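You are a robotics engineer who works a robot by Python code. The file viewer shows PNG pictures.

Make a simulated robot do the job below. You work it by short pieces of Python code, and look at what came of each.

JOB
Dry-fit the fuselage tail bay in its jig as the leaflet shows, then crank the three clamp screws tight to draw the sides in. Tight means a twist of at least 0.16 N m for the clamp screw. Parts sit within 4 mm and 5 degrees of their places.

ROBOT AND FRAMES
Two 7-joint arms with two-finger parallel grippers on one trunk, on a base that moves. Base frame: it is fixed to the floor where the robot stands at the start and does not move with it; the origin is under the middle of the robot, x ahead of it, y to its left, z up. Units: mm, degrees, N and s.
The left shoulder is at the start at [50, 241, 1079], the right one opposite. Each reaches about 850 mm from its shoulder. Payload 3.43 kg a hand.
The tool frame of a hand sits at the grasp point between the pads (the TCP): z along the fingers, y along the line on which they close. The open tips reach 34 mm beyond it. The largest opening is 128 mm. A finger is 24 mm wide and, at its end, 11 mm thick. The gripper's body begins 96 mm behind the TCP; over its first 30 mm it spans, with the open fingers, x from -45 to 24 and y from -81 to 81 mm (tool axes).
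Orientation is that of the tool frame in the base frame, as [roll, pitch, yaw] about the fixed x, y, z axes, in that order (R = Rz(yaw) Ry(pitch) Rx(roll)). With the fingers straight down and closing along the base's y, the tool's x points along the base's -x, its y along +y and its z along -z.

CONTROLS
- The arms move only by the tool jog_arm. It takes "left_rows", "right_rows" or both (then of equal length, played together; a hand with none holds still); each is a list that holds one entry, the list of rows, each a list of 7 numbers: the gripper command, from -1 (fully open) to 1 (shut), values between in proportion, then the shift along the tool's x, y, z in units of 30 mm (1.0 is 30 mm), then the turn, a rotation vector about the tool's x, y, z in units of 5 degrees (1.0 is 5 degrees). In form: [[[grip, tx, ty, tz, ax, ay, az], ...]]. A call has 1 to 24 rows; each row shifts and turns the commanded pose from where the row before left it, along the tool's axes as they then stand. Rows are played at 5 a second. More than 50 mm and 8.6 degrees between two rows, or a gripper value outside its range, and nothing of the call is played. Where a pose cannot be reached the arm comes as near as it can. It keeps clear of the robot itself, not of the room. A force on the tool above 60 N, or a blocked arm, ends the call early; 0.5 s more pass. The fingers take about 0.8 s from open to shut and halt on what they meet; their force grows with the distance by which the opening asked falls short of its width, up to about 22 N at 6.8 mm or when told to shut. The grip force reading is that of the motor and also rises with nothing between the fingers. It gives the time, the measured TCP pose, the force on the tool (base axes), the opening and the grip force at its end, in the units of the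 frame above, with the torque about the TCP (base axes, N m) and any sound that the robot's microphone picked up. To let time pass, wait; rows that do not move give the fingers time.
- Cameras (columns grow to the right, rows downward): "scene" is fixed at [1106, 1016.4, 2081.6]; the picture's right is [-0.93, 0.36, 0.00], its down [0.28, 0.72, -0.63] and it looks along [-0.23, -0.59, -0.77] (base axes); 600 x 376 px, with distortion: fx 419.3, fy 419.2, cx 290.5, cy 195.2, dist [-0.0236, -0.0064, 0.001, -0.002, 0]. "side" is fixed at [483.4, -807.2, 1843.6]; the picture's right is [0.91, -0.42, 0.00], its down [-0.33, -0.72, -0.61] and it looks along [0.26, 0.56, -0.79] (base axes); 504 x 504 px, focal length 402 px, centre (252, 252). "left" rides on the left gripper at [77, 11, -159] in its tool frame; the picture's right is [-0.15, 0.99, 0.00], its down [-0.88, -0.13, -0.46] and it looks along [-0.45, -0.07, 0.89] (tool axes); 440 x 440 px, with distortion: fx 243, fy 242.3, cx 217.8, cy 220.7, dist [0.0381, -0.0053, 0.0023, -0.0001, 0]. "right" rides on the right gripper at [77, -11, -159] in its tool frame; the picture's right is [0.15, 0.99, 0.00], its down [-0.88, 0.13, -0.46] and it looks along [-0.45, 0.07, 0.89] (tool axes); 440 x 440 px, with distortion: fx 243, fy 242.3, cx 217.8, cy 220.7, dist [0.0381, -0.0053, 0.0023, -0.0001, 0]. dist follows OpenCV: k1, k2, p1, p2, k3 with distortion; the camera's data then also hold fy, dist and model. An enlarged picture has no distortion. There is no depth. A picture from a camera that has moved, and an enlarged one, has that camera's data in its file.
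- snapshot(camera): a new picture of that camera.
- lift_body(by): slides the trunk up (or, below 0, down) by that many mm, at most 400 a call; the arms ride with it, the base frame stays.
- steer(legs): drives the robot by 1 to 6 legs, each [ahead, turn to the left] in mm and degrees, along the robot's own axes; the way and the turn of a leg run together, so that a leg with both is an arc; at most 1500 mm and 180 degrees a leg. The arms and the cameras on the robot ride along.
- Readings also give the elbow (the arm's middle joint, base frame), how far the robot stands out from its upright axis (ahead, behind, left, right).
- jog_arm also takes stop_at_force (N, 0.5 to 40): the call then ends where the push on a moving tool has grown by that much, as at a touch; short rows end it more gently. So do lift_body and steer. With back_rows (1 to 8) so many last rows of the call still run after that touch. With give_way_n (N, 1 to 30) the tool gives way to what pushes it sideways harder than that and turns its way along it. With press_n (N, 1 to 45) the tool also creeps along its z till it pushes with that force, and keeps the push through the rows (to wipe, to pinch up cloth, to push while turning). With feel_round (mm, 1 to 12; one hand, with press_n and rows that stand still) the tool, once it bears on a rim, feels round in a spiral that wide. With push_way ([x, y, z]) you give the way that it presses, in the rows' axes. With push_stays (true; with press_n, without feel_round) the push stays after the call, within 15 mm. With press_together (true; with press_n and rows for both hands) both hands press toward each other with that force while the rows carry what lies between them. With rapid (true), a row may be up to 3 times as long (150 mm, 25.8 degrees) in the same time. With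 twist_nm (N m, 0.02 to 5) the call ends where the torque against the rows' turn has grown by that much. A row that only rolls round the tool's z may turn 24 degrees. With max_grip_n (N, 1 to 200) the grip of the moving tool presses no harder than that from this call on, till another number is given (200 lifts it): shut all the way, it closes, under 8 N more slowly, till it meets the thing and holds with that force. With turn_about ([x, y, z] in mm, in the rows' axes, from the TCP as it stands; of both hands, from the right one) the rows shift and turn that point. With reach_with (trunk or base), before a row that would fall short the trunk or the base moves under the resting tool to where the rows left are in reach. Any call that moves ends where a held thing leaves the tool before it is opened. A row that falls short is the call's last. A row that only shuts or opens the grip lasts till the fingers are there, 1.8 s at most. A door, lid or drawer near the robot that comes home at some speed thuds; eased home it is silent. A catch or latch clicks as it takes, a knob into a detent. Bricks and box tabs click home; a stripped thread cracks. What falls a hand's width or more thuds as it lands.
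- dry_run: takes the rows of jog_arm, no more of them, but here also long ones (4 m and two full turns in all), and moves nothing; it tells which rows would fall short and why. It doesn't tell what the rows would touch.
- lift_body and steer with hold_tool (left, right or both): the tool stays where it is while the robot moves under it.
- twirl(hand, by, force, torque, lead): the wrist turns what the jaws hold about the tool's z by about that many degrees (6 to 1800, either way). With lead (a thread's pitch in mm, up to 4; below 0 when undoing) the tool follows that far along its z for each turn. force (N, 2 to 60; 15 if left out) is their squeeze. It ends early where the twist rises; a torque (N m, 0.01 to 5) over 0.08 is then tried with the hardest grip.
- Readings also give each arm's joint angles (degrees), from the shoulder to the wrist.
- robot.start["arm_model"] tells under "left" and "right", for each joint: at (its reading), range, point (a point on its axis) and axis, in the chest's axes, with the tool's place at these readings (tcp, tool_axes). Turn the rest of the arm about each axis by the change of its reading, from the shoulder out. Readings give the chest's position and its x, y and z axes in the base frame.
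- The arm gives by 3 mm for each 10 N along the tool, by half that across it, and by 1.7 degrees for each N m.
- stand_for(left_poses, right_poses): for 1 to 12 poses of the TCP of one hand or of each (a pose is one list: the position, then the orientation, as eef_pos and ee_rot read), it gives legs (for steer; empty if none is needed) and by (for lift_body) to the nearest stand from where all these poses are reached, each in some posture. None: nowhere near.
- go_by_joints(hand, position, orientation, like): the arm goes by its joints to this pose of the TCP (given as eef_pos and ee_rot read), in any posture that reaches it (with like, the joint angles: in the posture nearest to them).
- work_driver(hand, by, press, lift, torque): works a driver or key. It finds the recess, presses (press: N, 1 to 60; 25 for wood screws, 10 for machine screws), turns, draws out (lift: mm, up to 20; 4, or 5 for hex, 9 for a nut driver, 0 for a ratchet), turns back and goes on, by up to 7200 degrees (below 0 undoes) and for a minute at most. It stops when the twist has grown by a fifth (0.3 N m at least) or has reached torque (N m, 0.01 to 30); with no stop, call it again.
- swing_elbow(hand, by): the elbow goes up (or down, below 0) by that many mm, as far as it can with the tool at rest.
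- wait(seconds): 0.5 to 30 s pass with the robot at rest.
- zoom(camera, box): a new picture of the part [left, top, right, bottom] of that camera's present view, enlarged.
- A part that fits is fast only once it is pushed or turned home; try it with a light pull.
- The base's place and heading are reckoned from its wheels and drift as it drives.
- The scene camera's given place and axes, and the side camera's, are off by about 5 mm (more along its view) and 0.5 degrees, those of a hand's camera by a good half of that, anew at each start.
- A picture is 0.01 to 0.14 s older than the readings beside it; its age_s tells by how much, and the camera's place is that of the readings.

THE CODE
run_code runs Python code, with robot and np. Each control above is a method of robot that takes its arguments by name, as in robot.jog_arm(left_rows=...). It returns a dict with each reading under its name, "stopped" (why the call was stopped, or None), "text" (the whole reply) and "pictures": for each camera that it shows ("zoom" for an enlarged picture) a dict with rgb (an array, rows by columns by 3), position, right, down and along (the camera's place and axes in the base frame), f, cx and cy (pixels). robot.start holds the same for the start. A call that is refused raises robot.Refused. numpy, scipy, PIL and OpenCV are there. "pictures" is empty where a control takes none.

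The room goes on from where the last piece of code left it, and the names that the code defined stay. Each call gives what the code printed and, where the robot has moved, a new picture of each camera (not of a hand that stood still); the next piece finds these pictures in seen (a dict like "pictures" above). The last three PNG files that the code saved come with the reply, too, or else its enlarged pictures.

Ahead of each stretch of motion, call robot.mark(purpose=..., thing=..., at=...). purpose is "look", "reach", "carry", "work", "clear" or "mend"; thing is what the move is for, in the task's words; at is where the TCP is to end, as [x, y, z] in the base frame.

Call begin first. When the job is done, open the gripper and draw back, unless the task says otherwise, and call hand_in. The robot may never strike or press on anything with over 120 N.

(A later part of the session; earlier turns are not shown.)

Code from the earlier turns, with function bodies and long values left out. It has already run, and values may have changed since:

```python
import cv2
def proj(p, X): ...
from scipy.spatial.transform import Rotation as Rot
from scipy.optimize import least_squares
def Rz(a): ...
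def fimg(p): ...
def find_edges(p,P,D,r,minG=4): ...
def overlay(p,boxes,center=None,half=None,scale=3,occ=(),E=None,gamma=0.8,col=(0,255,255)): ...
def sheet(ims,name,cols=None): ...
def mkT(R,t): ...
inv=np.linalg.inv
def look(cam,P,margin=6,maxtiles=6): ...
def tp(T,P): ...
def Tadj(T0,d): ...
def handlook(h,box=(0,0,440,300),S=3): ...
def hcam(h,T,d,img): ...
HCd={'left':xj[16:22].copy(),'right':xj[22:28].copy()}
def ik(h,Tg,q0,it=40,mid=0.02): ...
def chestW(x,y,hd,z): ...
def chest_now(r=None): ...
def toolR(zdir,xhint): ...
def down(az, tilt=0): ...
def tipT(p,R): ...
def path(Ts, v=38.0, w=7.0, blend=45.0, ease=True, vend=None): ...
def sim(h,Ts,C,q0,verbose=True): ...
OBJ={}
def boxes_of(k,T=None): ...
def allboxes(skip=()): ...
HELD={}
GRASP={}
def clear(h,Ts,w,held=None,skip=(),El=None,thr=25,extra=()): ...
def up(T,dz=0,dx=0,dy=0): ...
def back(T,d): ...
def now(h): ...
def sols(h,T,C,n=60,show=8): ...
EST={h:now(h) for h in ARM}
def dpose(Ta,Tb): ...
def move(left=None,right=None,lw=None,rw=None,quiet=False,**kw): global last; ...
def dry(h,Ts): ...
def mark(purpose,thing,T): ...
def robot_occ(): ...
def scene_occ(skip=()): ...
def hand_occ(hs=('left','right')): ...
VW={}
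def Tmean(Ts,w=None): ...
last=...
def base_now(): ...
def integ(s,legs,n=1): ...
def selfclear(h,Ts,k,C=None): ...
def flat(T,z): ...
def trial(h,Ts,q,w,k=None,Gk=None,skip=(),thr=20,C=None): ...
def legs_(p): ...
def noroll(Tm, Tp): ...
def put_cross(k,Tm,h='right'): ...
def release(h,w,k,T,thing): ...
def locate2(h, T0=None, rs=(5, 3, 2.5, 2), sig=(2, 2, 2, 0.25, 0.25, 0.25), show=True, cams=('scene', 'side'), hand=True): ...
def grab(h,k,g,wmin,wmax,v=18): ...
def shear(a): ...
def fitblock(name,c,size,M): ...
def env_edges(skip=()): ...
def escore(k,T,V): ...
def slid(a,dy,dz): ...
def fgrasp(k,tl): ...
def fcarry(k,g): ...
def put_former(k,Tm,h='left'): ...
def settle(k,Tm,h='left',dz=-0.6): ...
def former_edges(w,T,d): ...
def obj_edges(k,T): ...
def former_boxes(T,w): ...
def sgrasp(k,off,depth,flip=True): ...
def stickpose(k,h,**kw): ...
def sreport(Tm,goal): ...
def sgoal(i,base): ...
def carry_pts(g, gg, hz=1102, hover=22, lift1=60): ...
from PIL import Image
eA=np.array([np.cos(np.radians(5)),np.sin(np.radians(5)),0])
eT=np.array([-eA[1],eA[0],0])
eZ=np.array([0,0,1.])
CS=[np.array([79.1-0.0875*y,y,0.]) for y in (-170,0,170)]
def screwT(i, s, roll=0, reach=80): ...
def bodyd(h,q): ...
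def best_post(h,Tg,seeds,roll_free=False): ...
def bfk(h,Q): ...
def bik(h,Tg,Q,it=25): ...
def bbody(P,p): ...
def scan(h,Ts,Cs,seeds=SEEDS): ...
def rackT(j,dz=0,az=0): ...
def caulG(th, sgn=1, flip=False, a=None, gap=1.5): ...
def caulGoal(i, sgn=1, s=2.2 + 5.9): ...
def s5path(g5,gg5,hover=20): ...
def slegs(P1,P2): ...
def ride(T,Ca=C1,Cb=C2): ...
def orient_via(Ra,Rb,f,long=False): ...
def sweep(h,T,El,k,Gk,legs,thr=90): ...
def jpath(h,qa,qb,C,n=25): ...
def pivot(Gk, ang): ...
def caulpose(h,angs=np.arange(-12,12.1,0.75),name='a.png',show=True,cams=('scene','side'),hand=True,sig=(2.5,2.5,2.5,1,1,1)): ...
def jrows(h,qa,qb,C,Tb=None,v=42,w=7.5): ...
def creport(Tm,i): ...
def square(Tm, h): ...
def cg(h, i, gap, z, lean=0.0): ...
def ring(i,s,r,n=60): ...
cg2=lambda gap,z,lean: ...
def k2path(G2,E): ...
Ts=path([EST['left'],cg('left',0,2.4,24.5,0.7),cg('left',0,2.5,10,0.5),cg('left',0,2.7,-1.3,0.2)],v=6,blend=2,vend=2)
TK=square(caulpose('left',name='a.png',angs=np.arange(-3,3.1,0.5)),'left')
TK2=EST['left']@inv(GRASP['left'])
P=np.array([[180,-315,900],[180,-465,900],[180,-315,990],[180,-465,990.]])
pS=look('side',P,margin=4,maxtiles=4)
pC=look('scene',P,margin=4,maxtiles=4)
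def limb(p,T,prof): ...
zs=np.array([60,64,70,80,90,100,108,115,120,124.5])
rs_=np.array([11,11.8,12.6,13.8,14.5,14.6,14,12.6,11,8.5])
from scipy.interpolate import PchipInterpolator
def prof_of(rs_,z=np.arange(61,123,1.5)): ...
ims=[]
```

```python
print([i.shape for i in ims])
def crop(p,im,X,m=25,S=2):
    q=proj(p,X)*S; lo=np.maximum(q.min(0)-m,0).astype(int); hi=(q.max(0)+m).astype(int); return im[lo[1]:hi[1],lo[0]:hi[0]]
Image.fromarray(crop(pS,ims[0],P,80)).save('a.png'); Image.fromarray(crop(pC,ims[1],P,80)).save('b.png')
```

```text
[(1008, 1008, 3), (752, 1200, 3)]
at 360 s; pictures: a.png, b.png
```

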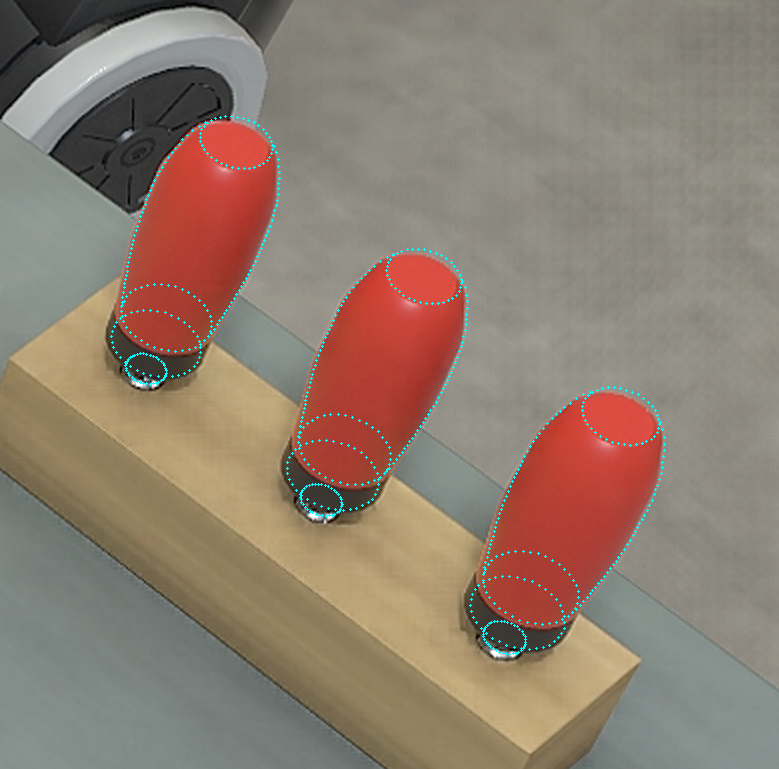

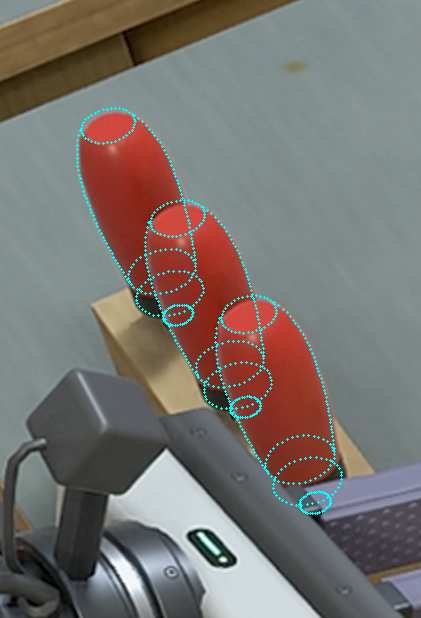

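```python
SP=dict(rs=rs_.astype(float).copy(),top=123.5,rf=11.8,zf0=50.,zf1=60.,rsh=5.,tip=0.)
def screw_pts(p,T,sp,shaft=False):
    z=np.arange(63,121,2.); zz=zs.copy(); zz[-1]=sp['top']
    L,D,ok=limb(p,T,np.c_[z,PchipInterpolator(zz,sp['rs'])(z)]); Ls=[L];Ds=[D];oks=[ok]; tag=[np.zeros(len(L))]
    z=np.arange(sp['zf0']+2,sp['zf1']-1,1.5)[:5]; L,D,ok=limb(p,T,np.c_[z,sp['rf']+0*z]); Ls+=[L];Ds+=[D];oks+=[ok]; tag+=[np.ones(len(L))]
    c=tp(inv(T),np.array(p['position'],float)[None])[0]; a=np.arctan2(c[1],c[0])+np.linspace(-np.pi,np.pi,36,endpoint=False); f=np.cos(a-np.arctan2(c[1],c[0]))
    def rg(z,r,ok,t): Ls.append(np.c_[r*np.cos(a),r*np.sin(a),z+0*a]); Ds.append(np.c_[-np.sin(a),np.cos(a),0*a]); oks.append(ok); tag.append(t+0*a)
    rg(sp['top'],sp['rs'][-1],(f<-0.3) if c[2]>sp['top'] else (f>2),2); rg(sp['zf1'],sp['rf'],f>0.45,3); rg(sp['zf0'],sp['rf'],f>0.45,4)
    if shaft:
        z=np.arange(sp['tip']+4,46,2.); L,D,ok=limb(p,T,np.c_[z,sp['rsh']+0*z]); Ls+=[L];Ds+=[D];oks+=[ok]; tag+=[5+np.zeros(len(L))]
    return tp(T,np.vstack(Ls)),np.vstack(Ds)@T[:3,:3].T,np.concatenate(oks),np.concatenate(tag)
def rayfree(p,X,B):
    c=np.array(p['position'],float); free=np.ones(len(X),bool)
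    for ctr,hf,R in B:
        o=(X-ctr)@R; d=(c-X)@R
        with np.errstate(divide='ignore',invalid='ignore'): t1=(-hf-o)/d; t2=(hf-o)/d
        lo=np.nanmax(np.minimum(t1,t2),1); hi=np.nanmin(np.maximum(t1,t2),1); free&=~((hi>np.maximum(lo,1e-4))&(lo<1))
    q=proj(p,X); H,W=p['rgb'].shape[:2]; return free&(q[:,0]>6)&(q[:,0]<W-6)&(q[:,1]>6)&(q[:,1]<H-6)
EST['right']=locate2('right',T0=now('right'),show=False)
pR=hcam('right',EST['right'],HCd['right'],handlook('right',(110,50,175,120),S=6))
V=[pS,pC,pR]; [fimg(p) for p in V]; WK=['W0','W1','W2']
def unpack(x):
    sp=dict(SP); sp['rs']=SP['rs']+x[:10]; sp['top']+=x[10]; sp['rf']+=x[11]; sp['zf0']+=x[12]*0; sp['zf1']+=x[13]*0
    return sp,[Tadj(OBJ[w],np.r_[x[14+2*i:16+2*i],x[12],0,0,0]) for i,w in enumerate(WK)]
x=np.zeros(20)
for r in (5,3,2,2):
    sp,Tw=unpack(x); obs=[]
    for i,T in enumerate(Tw):
        occ=hand_occ()+[boxes_of(w,OBJ[w])[0] for w in WK if w!=WK[i]]
        for p in V[:2]:
            X,D,ok,tag=screw_pts(p,T,sp); ii=np.where(ok&rayfree(p,X,occ))[0]
            if len(ii): q,n,o=find_edges(p,X[ii],D[ii],r); obs.append((i,p,ii[o],q[o],n[o]))
    def res(x):
        sp,Tw=unpack(x); return np.concatenate([((proj(p,screw_pts(p,Tw[i],sp)[0][ii])-q)*n).sum(1) for i,p,ii,q,n in obs]+[x*0.3])
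    x=least_squares(res,x,loss='soft_l1',f_scale=0.5).x
sp,Tw=unpack(x); print(sp,[T[:3,3].round(2) for T in Tw],np.median(np.abs(res(x))))
def sdraw(p,Ts,sp,S=2,shaft=False,m=40,occ=None):
    im=cv2.resize((255*(p['rgb']/255.)**0.7).astype(np.uint8),None,fx=S,fy=S,interpolation=cv2.INTER_CUBIC); Xs=[]
    for T in Ts:
        X,D,ok,tag=screw_pts(p,T,sp,shaft); a=np.linspace(0,2*np.pi,24); Xs.append(X)
        if occ is not None: ok=ok&rayfree(p,X,occ)
        X=np.vstack([X[ok]]+([tp(T,np.c_[4*np.cos(a),4*np.sin(a),sp['tip']+0*a])] if shaft else []))
        for q in proj(p,X): cv2.circle(im,tuple(np.round(q*S+(S-1)/2).astype(int)),1,(0,255,255),-1)
    return crop(p,im,np.vstack(Xs),m,S)
sheet([sdraw(pS,Tw,sp),sdraw(pC,Tw,sp),sdraw(pR,Tw,sp)],'a.png')
```

```text
right true-est [ 1.1  -0.79 -0.38  0.07  0.07 -0.21] n [453, 535] 2298 inl 0.91 | read-true [-1.1   0.79  0.38]
{'rs': array([11.52, 12.47, 12.95, 14.09, 14.49, 14.26, 13.91, 12.2 , 10.79, 10.48]), 'top': np.float64(120.47605394700678), 'rf': np.float64(12.315619395413323), 'zf0': np.float64(50.0), 'zf1': np.float64(60.0), 'rsh': 5.0, 'tip': 0.0} [array([ 180.22, -334.95,  860.78]), array([ 180.12, -390.1 ,  860.78]), array([ 179.95, -445.12,  860.78])] 0.23241042045449736
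at 360 s; pictures: a.png
```

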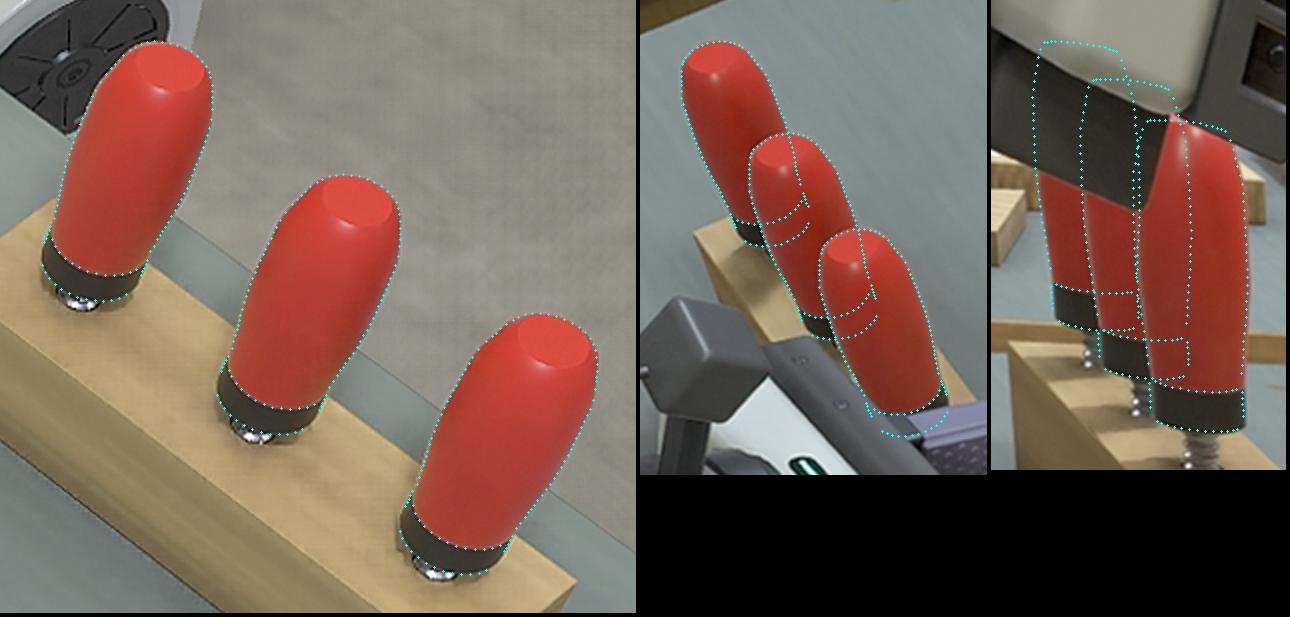

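```python
SP.update(sp); SP['top']=123.5; SP['rs'][-1]=8.6; SP['rs'][-2]=10.7
for w,T in zip(WK,Tw): OBJ[w]=T
def wgrasp(w,zt=72): return tipT(tp(OBJ[w],[0,0,zt]),down(272,0))
def wgoal(i,s,Gw,roll=90):
    # tool pose that puts the screw's model origin s mm from the clamped face, on the hole's axis; roll 90: camera toward +y
    Rt=toolR(-eA,eZ)@Rz(roll); z=eA; x=(Rt@Gw[:3,:3].T)[:,0]; x=x-z*(x@z); x/=np.linalg.norm(x)
    return mkT(np.column_stack([x,np.cross(z,x),z]),CS[i]+s*eA+953.8*eZ)@Gw
EL=EST['left']; qL=np.array(last['left_joint angles']); CF=chest_now()
gW=wgrasp('W0'); GW=inv(OBJ['W0'])@gW
LA=path([EL,up(EL,25,45,4),mkT(orient_via(EL[:3,:3],gW[:3,:3],0.55),[200,-260,1085]),up(gW,105),up(gW,62)],v=42,w=7.5,blend=40)
q1,El=trial('left',LA+[gW],qL,46,thr=40,skip=('table','K2'))
def wpath(E,Gw,i,s=62):
    hv=wgoal(i,s,Gw); y=hv[1,3]
    return path([E,up(E,62),mkT(orient_via(E[:3,:3],hv[:3,:3],0.3),[235,E[1,3]*0.75+y*0.25,1100]),mkT(orient_via(E[:3,:3],hv[:3,:3],0.8),[270,E[1,3]*0.25+y*0.75,1040]),back(hv,18),hv],v=42,w=7.5,blend=35)
for i in (1,0,2):
    LB=wpath(gW,GW,i); q2,El=trial('left',LB+[wgoal(i,12,GW)],q1,28,k='W0',Gk=GW,thr=50,skip=('table',)); print('   body',round(bodyd('left',q2)))
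    dry('left',LA[1::2]+[gW]+LB[1::2]+[LB[-1],wgoal(i,12,GW)])
Image.new('RGB',(8,8)).save('a.png')
```

```text
left rows 20 maxerr 178.5 margin [23. 24. 20. 10. 85. 42.  7.] end q [-43. 121.   9.  72. -54.  64. -81.] elbow z min 1203
   near: fing-W0 8.7@19, fing-fpost0 16.7@0, fing-A 17.0@0, fing-S2 22.9@0, fing-W1 29.2@19, fing-Fw 30.6@0, fing-srack 32.1@19
left rows 18 maxerr 128.9 margin [  8.   0. 117.   0.   5.  16.  91.] end q [ -58.  147.   28.  129. -159.   79.   50.] elbow z min 1331
   near: held-srack -17.0@0, held-fpost1 -10.5@17, held-K1 -3.1@17, held-A 9.8@17, held-Fm 16.2@17, held-W1 27.2@0, fing-W1 28.7@0, fing-fpost1 40.1@17, held-fpost0 42.6@8, fing-srack 49.0@0, fing-jig 49.9@17
   body 83
dry: left hand would fall short: row 15, 16, 17, 18, 19, 20 (row 15: joint 4 at its end (1 is at the shoulder); short by 24.0 mm and 6.0 degrees; another posture of the arm reaches the last pose; with reach_with the robot looks for a place from which the rows are in reach)
left rows 17 maxerr 155.7 margin [26. 17.  3.  3. 12. 45. 91.] end q [ 130.  130. -144.  129. -152.   22.  -55.] elbow z min 1085
   near: held-srack -17.5@0, held-fpost0 -10.5@16, held-A 9.7@16, held-Fw 16.1@16, held-W1 27.2@0, fing-W1 28.7@0, fing-fpost0 40.1@16, fing-srack 49.5@0
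   body 111
dry: left hand would fall short: row 15, 16, 17, 18, 19, 20 (row 15: joint 4 at its end (1 is at the shoulder); short by 8.0 mm and 3.0 degrees; another posture of the arm reaches the last pose; with reach_with the robot looks for a place from which the rows are in reach)
left rows 19 maxerr 189.6 margin [  9.   1. 103.   2.   1.  23.  91.] end q [ -57.  146.   36.  124. -163.   59.   41.] elbow z min 1331
   near: held-srack -17.5@0, held-fpost2 -10.5@18, held-K3 -2.2@18, held-A 9.9@18, held-Fn 16.7@18, held-W1 27.2@0, fing-W1 28.7@0, fing-fpost2 40.1@18, held-fpost0 48.4@7, fing-srack 49.5@0, fing-jig 49.9@18
   body 83
dry: left hand would fall short: row 16, 17, 18, 19, 20, 21 (row 16: joint 1, 2 at its end (1 is at the shoulder); short by 23.0 mm and 4.0 degrees; another posture of the arm reaches the last pose; with reach_with the robot looks for a place from which the rows are in reach)
at 360 s; pictures: scene, side, a.png
```

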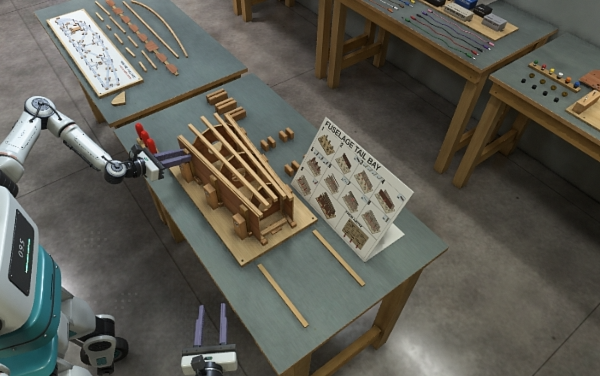

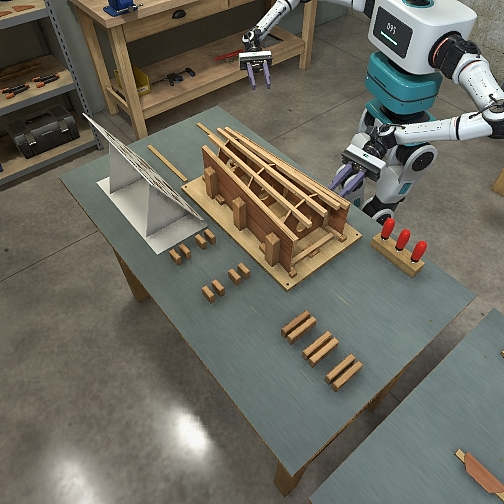

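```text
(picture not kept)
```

```python
for nm,T in (('pick',gW),('pick hover',up(gW,70)),('st0',wgoal(0,62,GW)),('st1',wgoal(1,62,GW)),('st2',wgoal(2,62,GW))):
    print(nm); S=sols('left',T,CF,n=40,show=0)
    for q in S:
        if q[5]<0 and q[0]>0 and q[2]<-30: print('    ',q.round(0),'body',round(bodyd('left',q)))
Q,Er,El=sim('left',LA,CF,qL); print(np.c_[Q,Er].round(0))
Image.new('RGB',(8,8)).save('a.png')
```

```text
pick
     [ 110.   75. -120.   72.   98.  -81.  106.] body 129
pick hover
     [ 119.   74. -118.   72.   97.  -92.  106.] body 129
st0
     [   6.   68.  -62.  126.  -57.  -87. -157.] body 81
     [  55.   68. -118.  126.  -47. -102. -145.] body 81
st1
     [  46.   38.  -97.  114.  -42. -108. -165.] body 58
st2
     [  54.    7.  -98.   85.  -31. -108. -166.] body 33
     [  84.   -9. -138.   85.   22. -111. -128.] body 4
     [ 17.  -3. -51.  85. -77. -76. 171.] body -26
left rows 19 maxerr 178.5 margin [32. 24. 20. 10. 85. 42.  7.] end q [-34. 122.   7.  72. -53.  72. -81.] elbow z min 1203
[[  98.   76. -127.  126.   -4.  -70.  -70.    0.]
 [ 100.   82. -126.  133.   -2.  -71.  -76.    0.]
 [ 103.   89. -124.  134.    4.  -62.  -90.    0.]
 [ 105.   96. -120.  133.   15.  -54. -106.    0.]
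 [ 105.  100. -114.  132.   30.  -50. -125.    0.]
 [ 104.  102. -108.  129.   46.  -48. -144.    0.]
 [ 103.  103. -102.  125.   60.  -50. -161.    0.]
 [  21.  117.  -36.  121.   79.  -26. -165.    0.]
 [  21.  117.  -34.  122.   77.  -31. -165.   23.]
 [  19.  117.  -32.  123.   74.  -35. -165.   45.]
 [  19.  117.  -32.  124.   70.  -37. -165.   67.]
 [  12.  117.  -27.  123.   68.  -39. -165.   87.]
 [   9.  117.  -26.  123.   64.  -41. -165.  108.]
 [   6.  117.  -25.  123.   59.  -41. -165.  128.]
 [   4.  117.  -26.  122.   53.  -40. -165.  147.]
 [   2.  117.  -29.  121.   46.  -37. -165.  167.]
 [   1.  117.  -36.  117.   35.  -26. -165.  179.]
 [ -33.  123.    7.   71.  -53.   73.  -82.    0.]
 [ -34.  122.    7.   72.  -53.   72.  -81.    0.]]
at 360 s; pictures: a.png
```

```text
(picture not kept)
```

```python
def wgrasp(w,zt=72): return tipT(tp(OBJ[w],[0,0,zt]),down(92,0))
gW=wgrasp('W0'); GW=inv(OBJ['W0'])@gW
LA=path([EL,up(EL,22,32,3),mkT(orient_via(EL[:3,:3],gW[:3,:3],0.5),[175,-260,1075]),up(gW,100),up(gW,62)],v=42,w=7.5,blend=35)
q1,El=trial('left',LA+[gW],qL,46,thr=40,skip=('table','K2'))
def wpath(E,Gw,i,s=60):
    hv=wgoal(i,s,Gw,-90); y=hv[1,3]; o=lambda f:orient_via(E[:3,:3],hv[:3,:3],f)
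    return path([E,up(E,60),mkT(o(0.15),[205,E[1,3]*0.8+y*0.2,1090]),mkT(o(0.55),[250,E[1,3]*0.3+y*0.7,1045]),mkT(o(0.9),hv[:3,3]+[14,0,18]),hv],v=42,w=7.5,blend=35)
for i in (1,0,2):
    LB=wpath(gW,GW,i); q2,El=trial('left',LB,q1,28,k='W0',Gk=GW,thr=50,skip=('table',)); print('   body',round(bodyd('left',q2)))
    dry('left',LA[1::3]+[gW]+LB[1::2]+[LB[-1],wgoal(i,12,GW,-90)]+[wgoal(i,12,GW,-90+a) for a in (60,120,170)])
Image.new('RGB',(8,8)).save('a.png')
```

```text
left rows 19 maxerr 0.0 margin [59. 65. 20. 14. 71. 16. 96.] end q [  97.   76. -103.   72.   93.  -85.  -73.] elbow z min 1221
   near: fing-W0 8.7@18, fing-A 16.1@0, fing-fpost0 18.2@0, fing-S2 22.0@0, fing-W1 29.2@18, fing-Fw 29.9@0, fing-srack 32.1@18
left rows 16 maxerr 0.0 margin [61. 61. 30.  2. 71.  1. 99.] end q [  43.   38.  -93.  114.  -45. -106.   13.] elbow z min 1031
   near: held-srack -17.5@0, held-fpost1 16.1@15, held-W1 27.2@0, fing-W1 28.7@0, held-fpost0 29.3@6, held-K1 44.9@15, fing-srack 49.5@0
   body 58
dry: every row is in reach
left rows 16 maxerr 27.9 margin [60. 46. 22.  3. 71. 12. 99.] end q [  59.   67. -123.  126.  -46. -103.   36.] elbow z min 1140
   near: held-srack -16.9@0, held-fpost0 16.1@15, held-W1 27.2@0, fing-W1 28.7@0, fing-srack 48.9@0
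   body 83
dry: left hand would fall short: row 12, 13, 14, 15, 16 (row 12: joint 4 at its end (1 is at the shoulder); short by 5.0 mm and 2.0 degrees; another posture of the arm reaches the last pose; with reach_with the robot looks for a place from which the rows are in reach)
left rows 18 maxerr 0.0 margin [61. 21. 21. 13. 71.  2. 99.] end q [  76.   -2. -126.   85.    5. -113.   40.] elbow z min 1134
   near: held-srack -17.8@0, held-fpost2 16.1@17, held-W1 27.2@0, fing-W1 28.7@0, held-fpost0 34.2@6, held-fpost1 42.5@11, held-K3 45.8@17, fing-srack 49.8@0
   body 17
dry: every row is in reach
at 360 s; pictures: scene, side, a.png
```

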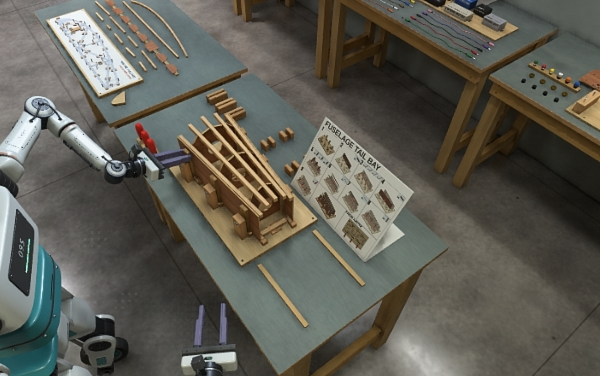

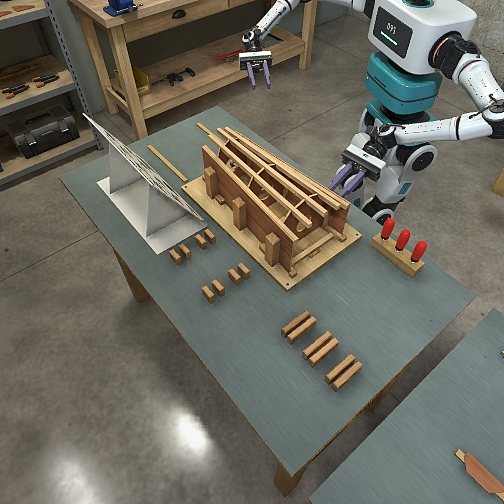

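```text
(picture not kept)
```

```python
def wpath(E,Gw,i,s=60,psi=35,lift=58,pw=1.0,bow=15,v=42):
    hv=wgoal(i,s,Gw,-90); t0=tp(up(E,lift)@inv(Gw),[0,0,0]); t1=tp(hv@inv(Gw),[0,0,0]); pts=[E,up(E,lift)]
    Ra=E[:3,:3]; Rb=hv[:3,:3]
    for f in (0.15,0.3,0.45,0.6,0.75,0.88):
        R=Rz(-psi*np.sin(np.pi*f**1.3))@orient_via(Ra,Rb,f**pw)
        t=t0+(t1-t0)*f+np.array([bow,0,20])*np.sin(np.pi*f)
        pts.append(mkT(R,t-R@inv(Gw)[:3,3]))
    return path(pts+[hv],v=v,w=7.5,blend=25)
for i,w,opts in ((1,'W0',[(0,1.),(20,1.),(0,1.4),(-15,1.3)]),(0,'W1',[(30,1.),(45,1.),(45,1.3)]),(2,'W2',[(0,1.4),(0,1.8),(15,1.4)])):
    g_=wgrasp(w); G_=inv(OBJ[w])@g_; qs,_=ik('left',inv(CF)@g_,q1)
    for psi,pw in opts:
        print(i,psi,pw); LB=wpath(g_,G_,i,psi=psi,pw=pw,bow=25 if i else 8)
        q2,El=trial('left',LB,qs,28,k=w,Gk=G_,thr=50,skip=('table','srack')+(('W0',) if i!=1 else ())+(('W1',) if i==2 else ()))
Image.new('RGB',(8,8)).save('a.png')
```

```text
1 0 1.0
left rows 16 maxerr 30.5 margin [66. 54. 28.  3. 71.  4. 99.] end q [  44.   38.  -94.  114.  -44. -106.   13.] elbow z min 1034
   near: held-fpost1 16.1@15, held-W1 27.2@0, fing-W1 28.7@0, held-fpost0 41.8@8, held-K1 44.9@15
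1 20 1.0
left rows 17 maxerr 9.4 margin [66. 42. 25.  1. 71.  0. 99.] end q [  60.   35. -113.  114.  -31. -115.   25.] elbow z min 1081
   near: held-fpost1 16.1@16, held-W1 27.2@0, fing-W1 28.7@0, held-fpost0 40.2@9, held-K1 44.9@16
1 0 1.4
left rows 16 maxerr 0.0 margin [65. 61. 31.  0. 71.  4. 99.] end q [  44.   38.  -94.  114.  -44. -106.   13.] elbow z min 1034
   near: held-fpost1 16.1@15, held-W1 27.2@0, fing-W1 28.7@0, held-fpost0 41.0@7, held-K1 44.9@15
1 -15 1.3
left rows 16 maxerr 25.2 margin [65. 42.  4.  7. 71.  1. 99.] end q [  88.   21. -143.  116.    2. -114.   55.] elbow z min 1195
   near: held-fpost1 16.1@15, held-W1 27.2@0, fing-W1 28.7@0, held-fpost0 40.7@7, held-K1 44.9@15
0 30 1.0
left rows 18 maxerr 126.9 margin [46.  8.  9.  2. 71. 22. 69.] end q [ 116.  139. -138.  142.    6.  -23.  -35.] elbow z min 1084
   near: held-fpost0 15.6@15, held-W2 27.0@0, fing-W2 28.5@0
0 45 1.0
left rows 21 maxerr 0.0 margin [52. 16.  1. 14. 26.  9. 29.] end q [  69.   64. -134.  126.  138.  106. -140.] elbow z min 1120
   near: held-fpost0 14.6@18, held-W2 27.0@0, fing-W2 28.5@0
0 45 1.3
left rows 21 maxerr 0.0 margin [60. 21. 21. 12. 30. 12. 28.] end q [  58.   67. -122.  126.  134.  103. -144.] elbow z min 1140
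   near: held-fpost0 14.3@17, held-W2 27.0@0, fing-W2 28.5@0
2 0 1.4
left rows 19 maxerr 0.0 margin [65. 19. 17.  8. 70.  1. 78.] end q [  78.   -4. -130.   85.    9. -113.   43.] elbow z min 1146
   near: held-fpost2 16.1@18, held-fpost1 30.5@13, held-fpost0 36.8@8, held-K3 45.8@18
2 0 1.8
left rows 20 maxerr 0.0 margin [65. 23. 24. 13. 70.  1. 78.] end q [  73.    0. -123.   85.   -0. -113.   36.] elbow z min 1121
   near: held-fpost2 16.1@19, held-fpost1 30.4@13, held-fpost0 36.5@8, held-K3 45.8@19
2 15 1.4
left rows 19 maxerr 0.0 margin [65. 28. 36.  4. 70.  3. 78.] end q [  65.    5. -111.   85.  -15. -112.   25.] elbow z min 1080
   near: held-fpost2 16.1@18, held-fpost1 30.7@13, held-fpost0 36.0@8, held-K3 45.8@18
at 360 s; pictures: a.png
```

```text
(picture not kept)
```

```python
Pn=base_now(); print(np.round(Pn,1))
SE2=np.array([[46,38,-97,114,-42,-108,0],[20,40,-65,110,-60,-85,0],[55,68,-118,126,-47,-102,0],[40,5,-80,85,-45,-100,0],[30,3,-65,80,-60,-88,0],[97,76,-103,72,93,-85,0],[90,70,-100,100,40,-60,0],[70,30,-110,100,0,-80,0]],float)
opts=[(d,a) for d in (0,40,60,80,100,120) for a in (-14,-7,0,7)]
Cs=[chestW(*integ(Pn,[[-d,a]],4)[-1],1228) for d,a in opts]
G_=inv(OBJ['W1'])@wgrasp('W1'); mid0=wpath(wgrasp('W1'),G_,0,psi=12,pw=1.15,bow=5); mid1=wpath(gW,GW,1,psi=0,pw=1.3,bow=15)
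TT=[wgoal(0,60,GW,-90),wgoal(1,60,GW,-90),wgoal(2,60,GW,-90),wgoal(2,12,GW,-90),wgrasp('W0'),up(wgrasp('W2'),60)]+mid0[8:13:2]+mid1[8:13:2]
sc,Q=scan('left',TT,Cs,SE2)
for o,s in zip(opts,sc): print(o,s.round(0),'min',s.min().round(0))
Image.new('RGB',(8,8)).save('a.png')
```

```text
[777.2  67.5 161.1]
(0, -14) [ 11.  15.  17.  22.  38.  34.   6.   1.   3. -61. -62.   4.] min -62.0
(0, -7) [ 16.  20.  21.  27.  32.  36.   8.   1.   4. -22. -24.   8.] min -24.0
(0, 0) [19. 25. 17. 23. 31. 26. 10.  3.  6.  2.  2. 13.] min 2.0
(0, 7) [22. 24. 10. 11. 33. 23. 13.  7. 10.  8.  8. 18.] min 7.0
(40, -14) [17. 19. 21. 27. 39. 36. 10.  4.  6. -3. -9. 10.] min -9.0
(40, -7) [20. 25. 25. 27. 31. 32. 12.  5.  8.  5.  4. 14.] min 4.0
(40, 0) [23. 30. 18. 20. 32. 23. 15.  8. 11. 10.  9. 19.] min 8.0
(40, 7) [27. 35.  6.  5. 33. 22. 20. 13. 15. 17. 15. 25.] min 5.0
(60, -14) [19. 21. 24. 29. 35. 36. 12.  5.  8.  3.  2. 13.] min 2.0
(60, -7) [22. 27. 23. 26. 31. 21. 14.  8. 10.  9.  8. 18.] min 8.0
(60, 0) [26. 32. 17. 17. 32. 23. 18. 11. 14. 15. 13. 23.] min 11.0
(60, 7) [30. 37.  4.  2. 32. -7. 23. 16. 18. 21. 19. 28.] min -7.0
(80, -14) [22. 24. 26. 32. 38. 34. 14.  7. 10.  7.  6. 16.] min 6.0
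(80, -7) [25. 29. 22. 27. 31. 22. 17. 10. 13. 13. 12. 21.] min 10.0
(80, 0) [29. 34. 15. 14. 32. -1. 21. 14. 17. 19. 17. 26.] min -1.0
(80, 7) [ 34.  39.   1.  -3.  31. -21.  27.  19.  22.  25.  24.  32.] min -21.0
(100, -14) [24. 26. 28. 32. 31. 23. 17. 10. 12. 11. 10. 19.] min 10.0
(100, -7) [28. 31. 24. 25. 31. 17. 20. 13. 16. 17. 15. 25.] min 13.0
(100, 0) [ 32.  36.  12.   9.  32. -16.  25.  18.  20.  23.  22.  30.] min -16.0
(100, 7) [ 37.  41.  -3.  -9.  -2. -25.  31.  23.  25.  30.  28.  36.] min -25.0
(120, -14) [27. 28. 29. 31. 31. 22. 19. 12. 15. 15. 14. 23.] min 12.0
(120, -7) [31. 33. 23. 21. 31. -9. 23. 16. 19. 21. 20. 28.] min -9.0
(120, 0) [ 35.  39.   8.   3.  22. -36.  29.  21.  23.  28.  26.  34.] min -36.0
(120, 7) [  41.   42.   -8.   -9.  -20. -101.   35.   27.   29.   35.   32.   40.] min -101.0
at 360 s; pictures: a.png
```

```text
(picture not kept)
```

```python
LEG3=[[-100,-9]]; P3=integ(Pn,LEG3,6)[-1]; print(P3); Cn=chestW(*Pn,1228); C3=chestW(*P3,1228)
hW=up(gW,80); hpre=ride(hW,C3,Cn); print(hpre[:3,3])
LA=path([EL,up(EL,22,32,3),mkT(orient_via(EL[:3,:3],hpre[:3,:3],0.55),[165,-270,1080]),hpre],v=42,w=7.5,blend=40)
q1,El=trial('left',LA,qL,46,thr=60,skip=('table','K2'))
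S=integ(Pn,LEG3,6); clear('left',[ride(hpre,Cn,chestW(*s,1228)) for s in S],46,thr=60); clear('right',[ride(EST['right'],Cn,chestW(*s,1228)) for s in S],46,thr=100)
dry('left',LA)
for i,w,opts in ((1,'W0',[(0,1.3),(10,1.3)]),(0,'W1',[(10,1.15),(20,1.15),(15,1.4)]),(2,'W2',[(0,1.4),(0,1.8)])):
    g_=wgrasp(w); G_=inv(OBJ[w])@g_; qs,_=ik('left',inv(C3)@g_,q1)
    for psi,pw in opts:
        print(i,psi,pw); LB=wpath(g_,G_,i,psi=psi,pw=pw,bow=20 if i else 8)
        q2,El=trial('left',LB,qs,28,k=w,Gk=G_,thr=50,skip=('table','srack')+(('W0',) if i!=1 else ())+(('W1',) if i==2 else ()),C=C3)
Image.new('RGB',(8,8)).save('a.png')
```

```text
[868.85  27.82 152.12]
[ 153.75 -398.57 1046.78]
left rows 18 maxerr 0.0 margin [60. 66. 20. 14. 73. 18. 92.] end q [104.  70. -99.  50.  91. -97. -80.] elbow z min 1221
   near: fing-A 16.1@0, fing-fpost0 18.1@0, fing-S2 22.0@0, fing-W1 27.0@17, fing-Fw 29.8@0, fing-W0 31.9@14, fing-W2 36.9@17
   near: fing-W0 27.0@3, fing-W1 27.0@0, fing-W2 44.5@0
   near: 
dry: every row is in reach
1 0 1.3
left rows 16 maxerr 0.0 margin [67. 61. 33. 12. 70.  7. 94.] end q [  66.   38. -114.  103.  -21. -108.   32.] elbow z min 1116
   near: held-fpost1 16.1@15, held-W1 27.2@0, fing-W1 28.7@0, held-fpost0 36.5@7, held-K1 44.9@15
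1 10 1.3
left rows 16 maxerr 0.0 margin [67. 56. 35. 10. 70.  8. 94.] end q [  63.   39. -111.  103.  -23. -107.   31.] elbow z min 1109
   near: held-fpost1 16.1@15, held-W1 27.2@0, fing-W1 28.7@0, held-fpost0 35.8@7, held-K1 44.9@15
0 10 1.15
left rows 16 maxerr 0.0 margin [59. 33.  3. 11. 69. 11. 84.] end q [  76.   63. -137.  117.  -30. -104.   47.] elbow z min 1177
   near: held-fpost0 16.1@15, held-W2 27.0@0, fing-W2 28.5@0
0 20 1.15
left rows 17 maxerr 0.0 margin [49. 22.  6. 14. 69. 12. 84.] end q [  74.   64. -134.  117.  -31. -103.   46.] elbow z min 1128
   near: held-fpost0 15.9@15, held-W2 27.0@0, fing-W2 28.5@0
0 15 1.4
left rows 16 maxerr 0.0 margin [61. 33.  8. 12. 69. 12. 84.] end q [  73.   64. -133.  117.  -32. -103.   45.] elbow z min 1172
   near: held-fpost0 15.8@14, held-W2 27.0@0, fing-W2 28.5@0
2 0 1.4
left rows 19 maxerr 0.0 margin [65. 31. 31. 21. 67. 12. 69.] end q [  71.    8. -116.   71.   -4. -102.   33.] elbow z min 1117
   near: held-fpost2 16.1@18, held-fpost1 27.1@13, held-fpost0 31.9@8, held-K3 45.8@18
2 0 1.8
left rows 20 maxerr 0.0 margin [66. 30. 29. 25. 67. 12. 69.] end q [  72.    7. -118.   71.   -2. -102.   34.] elbow z min 1121
   near: held-fpost2 16.1@19, held-fpost1 27.0@13, held-fpost0 31.7@8, held-K3 45.8@19
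at 360 s; pictures: scene, side, a.png
```

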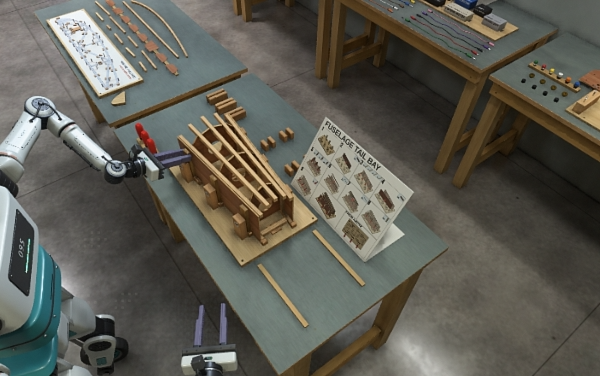

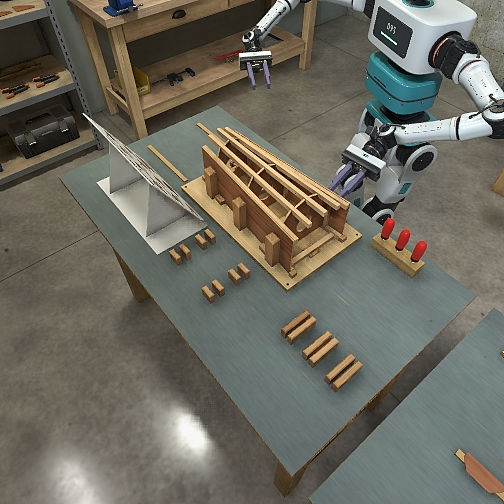

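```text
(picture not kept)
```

```python
LA=path([EL,up(EL,22,32,3),mkT(orient_via(EL[:3,:3],gW[:3,:3],0.5),[175,-260,1075]),up(gW,98),up(gW,60)],v=42,w=7.5,blend=35)
if dry('left',LA+[gW]):
    release('left',46,'K2',TK2,'caul')
    mark('reach','clamp screw',gW)
    move(left=LA,lw=46)
    EST['left']=locate2('left',show=False); print(dpose(gW,EST['left']))
    ims=[]
    for c in ('scene',):
        p=look(c,np.array([[100,-200,878],[100,210,878],[100,-200,1030],[100,210,1030.]]),margin=4,maxtiles=6)
        ims.append(overlay(p,[b for kk in ('K1','K2','K3') for b in boxes_of(kk,OBJ[kk])],scale=1,occ=scene_occ(),gamma=0.7))
    sheet(ims,'a.png')
```

```text
dry: every row is in reach
t 364.5 stopped: None | chest [ 782.4   70.6 1227.2] []
  left [ 177.4 -335.4 1024.8] read-est [-2.8 -0.4 -2.  -0.1 -0.5 -0.5] w 45.5 gf 0.1 F [-0.6  0.4 -1. ] M [ 0.    0.05 -0.01] q [108, 75, -107, 71, 94, -92, -74] elb [ 471. -389. 1252.]
   left true-est [-1.61  0.78 -2.49  0.16 -0.55 -0.35] n [424, 372] 332 inl 0.91 | read-true [-1.2  -1.22  0.54]
[-1.61  0.78 57.51  0.16 -0.55 -0.35]
at 365 s; pictures: scene, left, side, a.png
```

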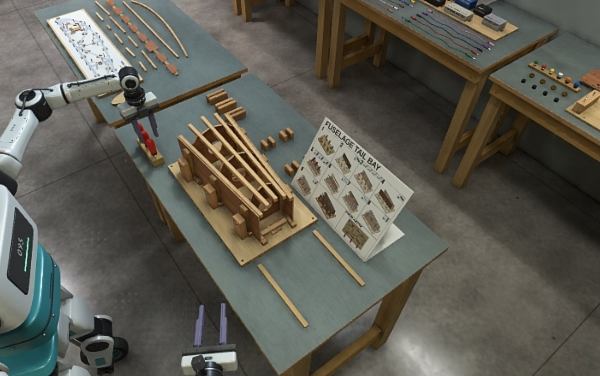

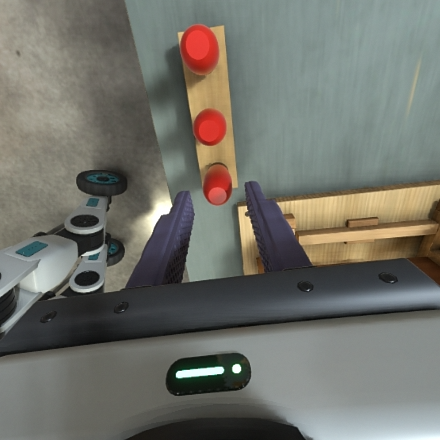

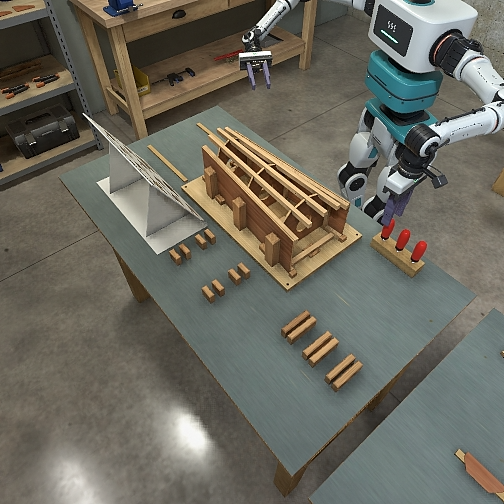

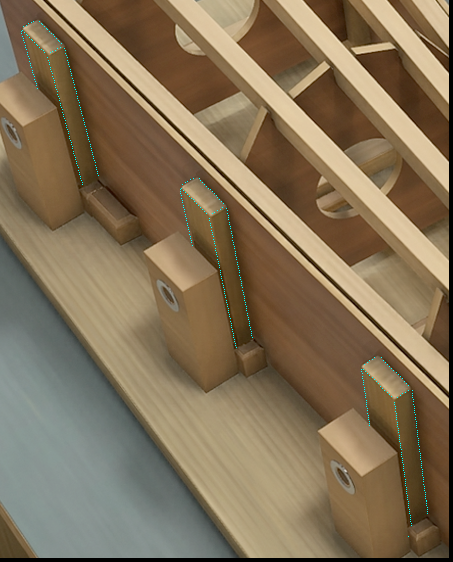

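```python
tgt=up(gW,0,-0.5,0.2)
move(left=path([EST['left'],up(tgt,45),tgt],v=16,blend=5),lw=46)
EST['left']=locate2('left',show=False); print(dpose(gW,EST['left']))
p=hcam('left',EST['left'],HCd['left'],handlook('left',(150,130,290,270),S=4))
sheet([sdraw(p,[OBJ['W0']],SP,S=1,m=100)],'a.png')
```

```text
t 366.0 stopped: None | chest [ 782.3   70.7 1227.2] []
  left [ 179.3 -336.   969.1] read-est [-0.4 -1.3  2.3 -0.2  0.1  0.1] w 45.5 gf 0.1 F [0.1 0.1 0. ] M [-0.02  0.01 -0.01] q [101, 76, -108, 72, 95, -83, -73] elb [ 474. -393. 1237.]
   left true-est [ 0.46 -2.08  1.98 -0.14  0.06  0.11] n [411, 357] 160 inl 0.94 | read-true [-0.86  0.8   0.37]
[-0.04 -1.88  1.98 -0.14  0.06  0.11]
at 366 s; pictures: scene, left, side, a.png
```

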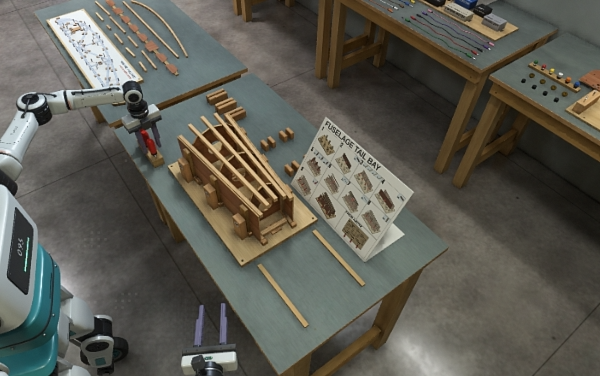

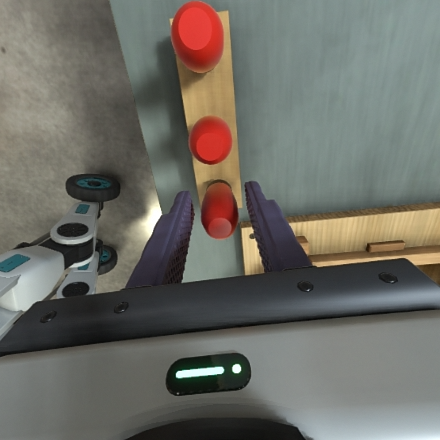

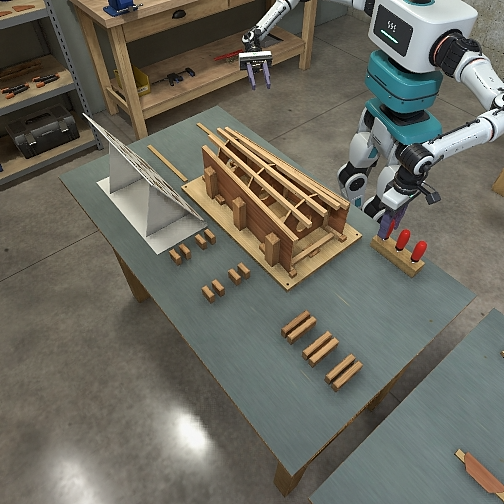

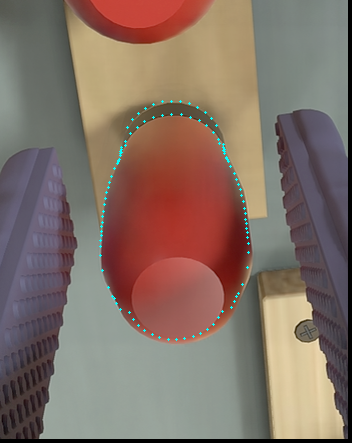

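```python
def screwpose(T0,h='left',rs=(6,4,2.5,2),sig=(2,2,2,1.5,1.5),shaft=True,name='a.png',cams=('scene','side'),hands=('left','right'),show=True,k=None):
    P=tp(T0,[[x,y,z] for x in (-15,15) for y in (-15,15) for z in (-5,125)]); V=[look(c,P,margin=4,maxtiles=2) for c in cams]
    for hh in hands:
        p0=hcam(hh,EST[hh],HCd[hh],dict(f=243.,cx=217.8,cy=220.7,rgb=np.zeros((440,440,3),np.uint8)))
        if ((P-p0['position'])@np.array(p0['along'])).min()<20: continue
        q=proj(p0,P); lo=np.clip(q.min(0)-8,0,360); hi=np.clip(q.max(0)+8,lo+75,440)
        if q.max(0).min()<0 or q.min(0).max()>440 or lo[1]>270: continue
        V.append(hcam(hh,EST[hh],HCd[hh],handlook(hh,tuple(int(v) for v in np.r_[lo,hi]),S=6 if (hi-lo).max()<135 else 4)))
    [fimg(p) for p in V]
    occ=[b for kk,b in allboxes() if kk!=k and kk not in ('table',) and not (kk in WK and np.linalg.norm(OBJ[kk][:3,3]-T0[:3,3])<30) and kk not in HELD.values()]+hand_occ()+robot_occ()
    c=tp(T0,[0,0,75.])
    def TT(x): return T0@mkT(np.eye(3),[x[0],x[1],75+x[2]])@mkT(Rot.from_rotvec(np.radians([x[3],x[4],0])).as_matrix(),[0,0,0])@mkT(np.eye(3),[0,0,-75])
    x=np.zeros(5)
    for r in rs:
        obs=[]
        for p in V:
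            X,D,ok,tag=screw_pts(p,TT(x),SP,shaft); ok=ok&rayfree(p,X,occ)
            cc=tp(inv(TT(x)),np.array(p['position'],float)[None])[0]
            if cc[2]>130:   # seen from behind: the handle hides the near part of the shaft and the ferrule
                Xl=tp(inv(TT(x)),X); d=cc-Xl; hid=np.zeros(len(X),bool)
                for z_,r_ in ((50.2,12.),(70,12.6),(80,13.8),(90,14.2),(100,14)):
                    t=(z_-Xl[:,2])/d[:,2]; hid|=(z_>Xl[:,2]+4)&(np.linalg.norm((Xl+d*t[:,None])[:,:2],axis=1)<r_)
                ok&=~hid
            ii=np.where(ok)[0]
            if len(ii): q,n,o=find_edges(p,X[ii],D[ii],r); obs.append((p,ii[o],q[o],n[o],np.where(tag[ii[o]]==5,0.4,1.)))
        def res(x): return np.concatenate([((proj(p,screw_pts(p,TT(x),SP,shaft)[0][ii])-q)*n).sum(1)*w for p,ii,q,n,w in obs if len(ii)]+[x/np.array(sig)*0.4])
        x=least_squares(res,x,loss='soft_l1',f_scale=0.5).x
    f=res(x); T=TT(x); print('   screw fit',x.round(2),'n',[len(o[1]) for o in obs],'med %.2f'%np.median(np.abs(f)))
    if show:
        ims=[sdraw(p,[T],SP,S=1 if i==2 else 2,shaft=shaft,m=30,occ=occ) for i,p in enumerate(V)]; ims=[i for i in ims if i.size]
        sc=min(1,1500/sum(i.shape[1] for i in ims)); sheet([cv2.resize(i,None,fx=sc,fy=sc,interpolation=cv2.INTER_AREA) for i in ims],name)
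    VW['screw']=V
    return T
def wreport(T,i):
    o=[]
    for z in (SP['tip'],90):
        d=tp(T,[0,0,z])-CS[i]; o.append(np.round([d@eA,d@eT,d[2]-953.8],1))
    print('   tip (s, along, up)',o[0],'handle',o[1])
def inhand(T,h='left'): print('   in hand: tip',tp(inv(EST[h])@T,[0,0,SP['tip']]).round(1),'handle',tp(inv(EST[h])@T,[0,0,90]).round(1))
tgt=up(gW,0,0,-0.5)
move(left=[tgt,tgt],lw=[40,34],quiet=True); move(left=[tgt],lw=0)
if 25<last['left_width']<31:
    HELD['left']='W0'; GRASP['left']=GW.copy(); mark('carry','clamp screw',wgoal(1,45,GW,-90))
    move(left=path([tgt,up(tgt,62)],v=25),lw=0)
    EST['left']=locate2('left',show=False)
    TW=screwpose(EST['left']@inv(GW)); inhand(TW)
```

```text
t 367.3 stopped: None | chest [ 782.4   70.7 1227.2] []
  left [ 179.4 -334.5  968.2] read-est [-0.9  0.9  1.4 -0.2  0.1  0.1] w 28.5 gf 21.6 F [-0.1  0.  -0.6] M [-0.04 -0.    0.01] q [100, 76, -108, 73, 95, -83, -73] elb [ 473. -391. 1237.]
t 368.8 stopped: None | chest [ 782.3   70.6 1227.2] []
  left [ 180.7 -335.9 1029.5] read-est [ 0.5 -0.5  0.7 -0.2  0.1  0.1] w 28.5 gf 22.2 F [ 0.7 -0.4 -0.4] M [0.   0.02 0.03] q [106, 76, -104, 73, 93, -93, -73] elb [ 473. -392. 1250.]
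   left true-est [ 0.45 -0.12 -0.35  0.06  0.07  0.06] n [368, 302] 383 inl 0.94 | read-true [ 0.01 -0.36  1.1 ]
   screw fit [-0.02  0.33  0.34  0.85 -0.38] n [125, 79, 110, 123] med 0.45
   in hand: tip [ -1.4  -0.5 105.6] handle [-0.1  0.1 15.7]
at 369 s; pictures: scene, left, side, a.png
```

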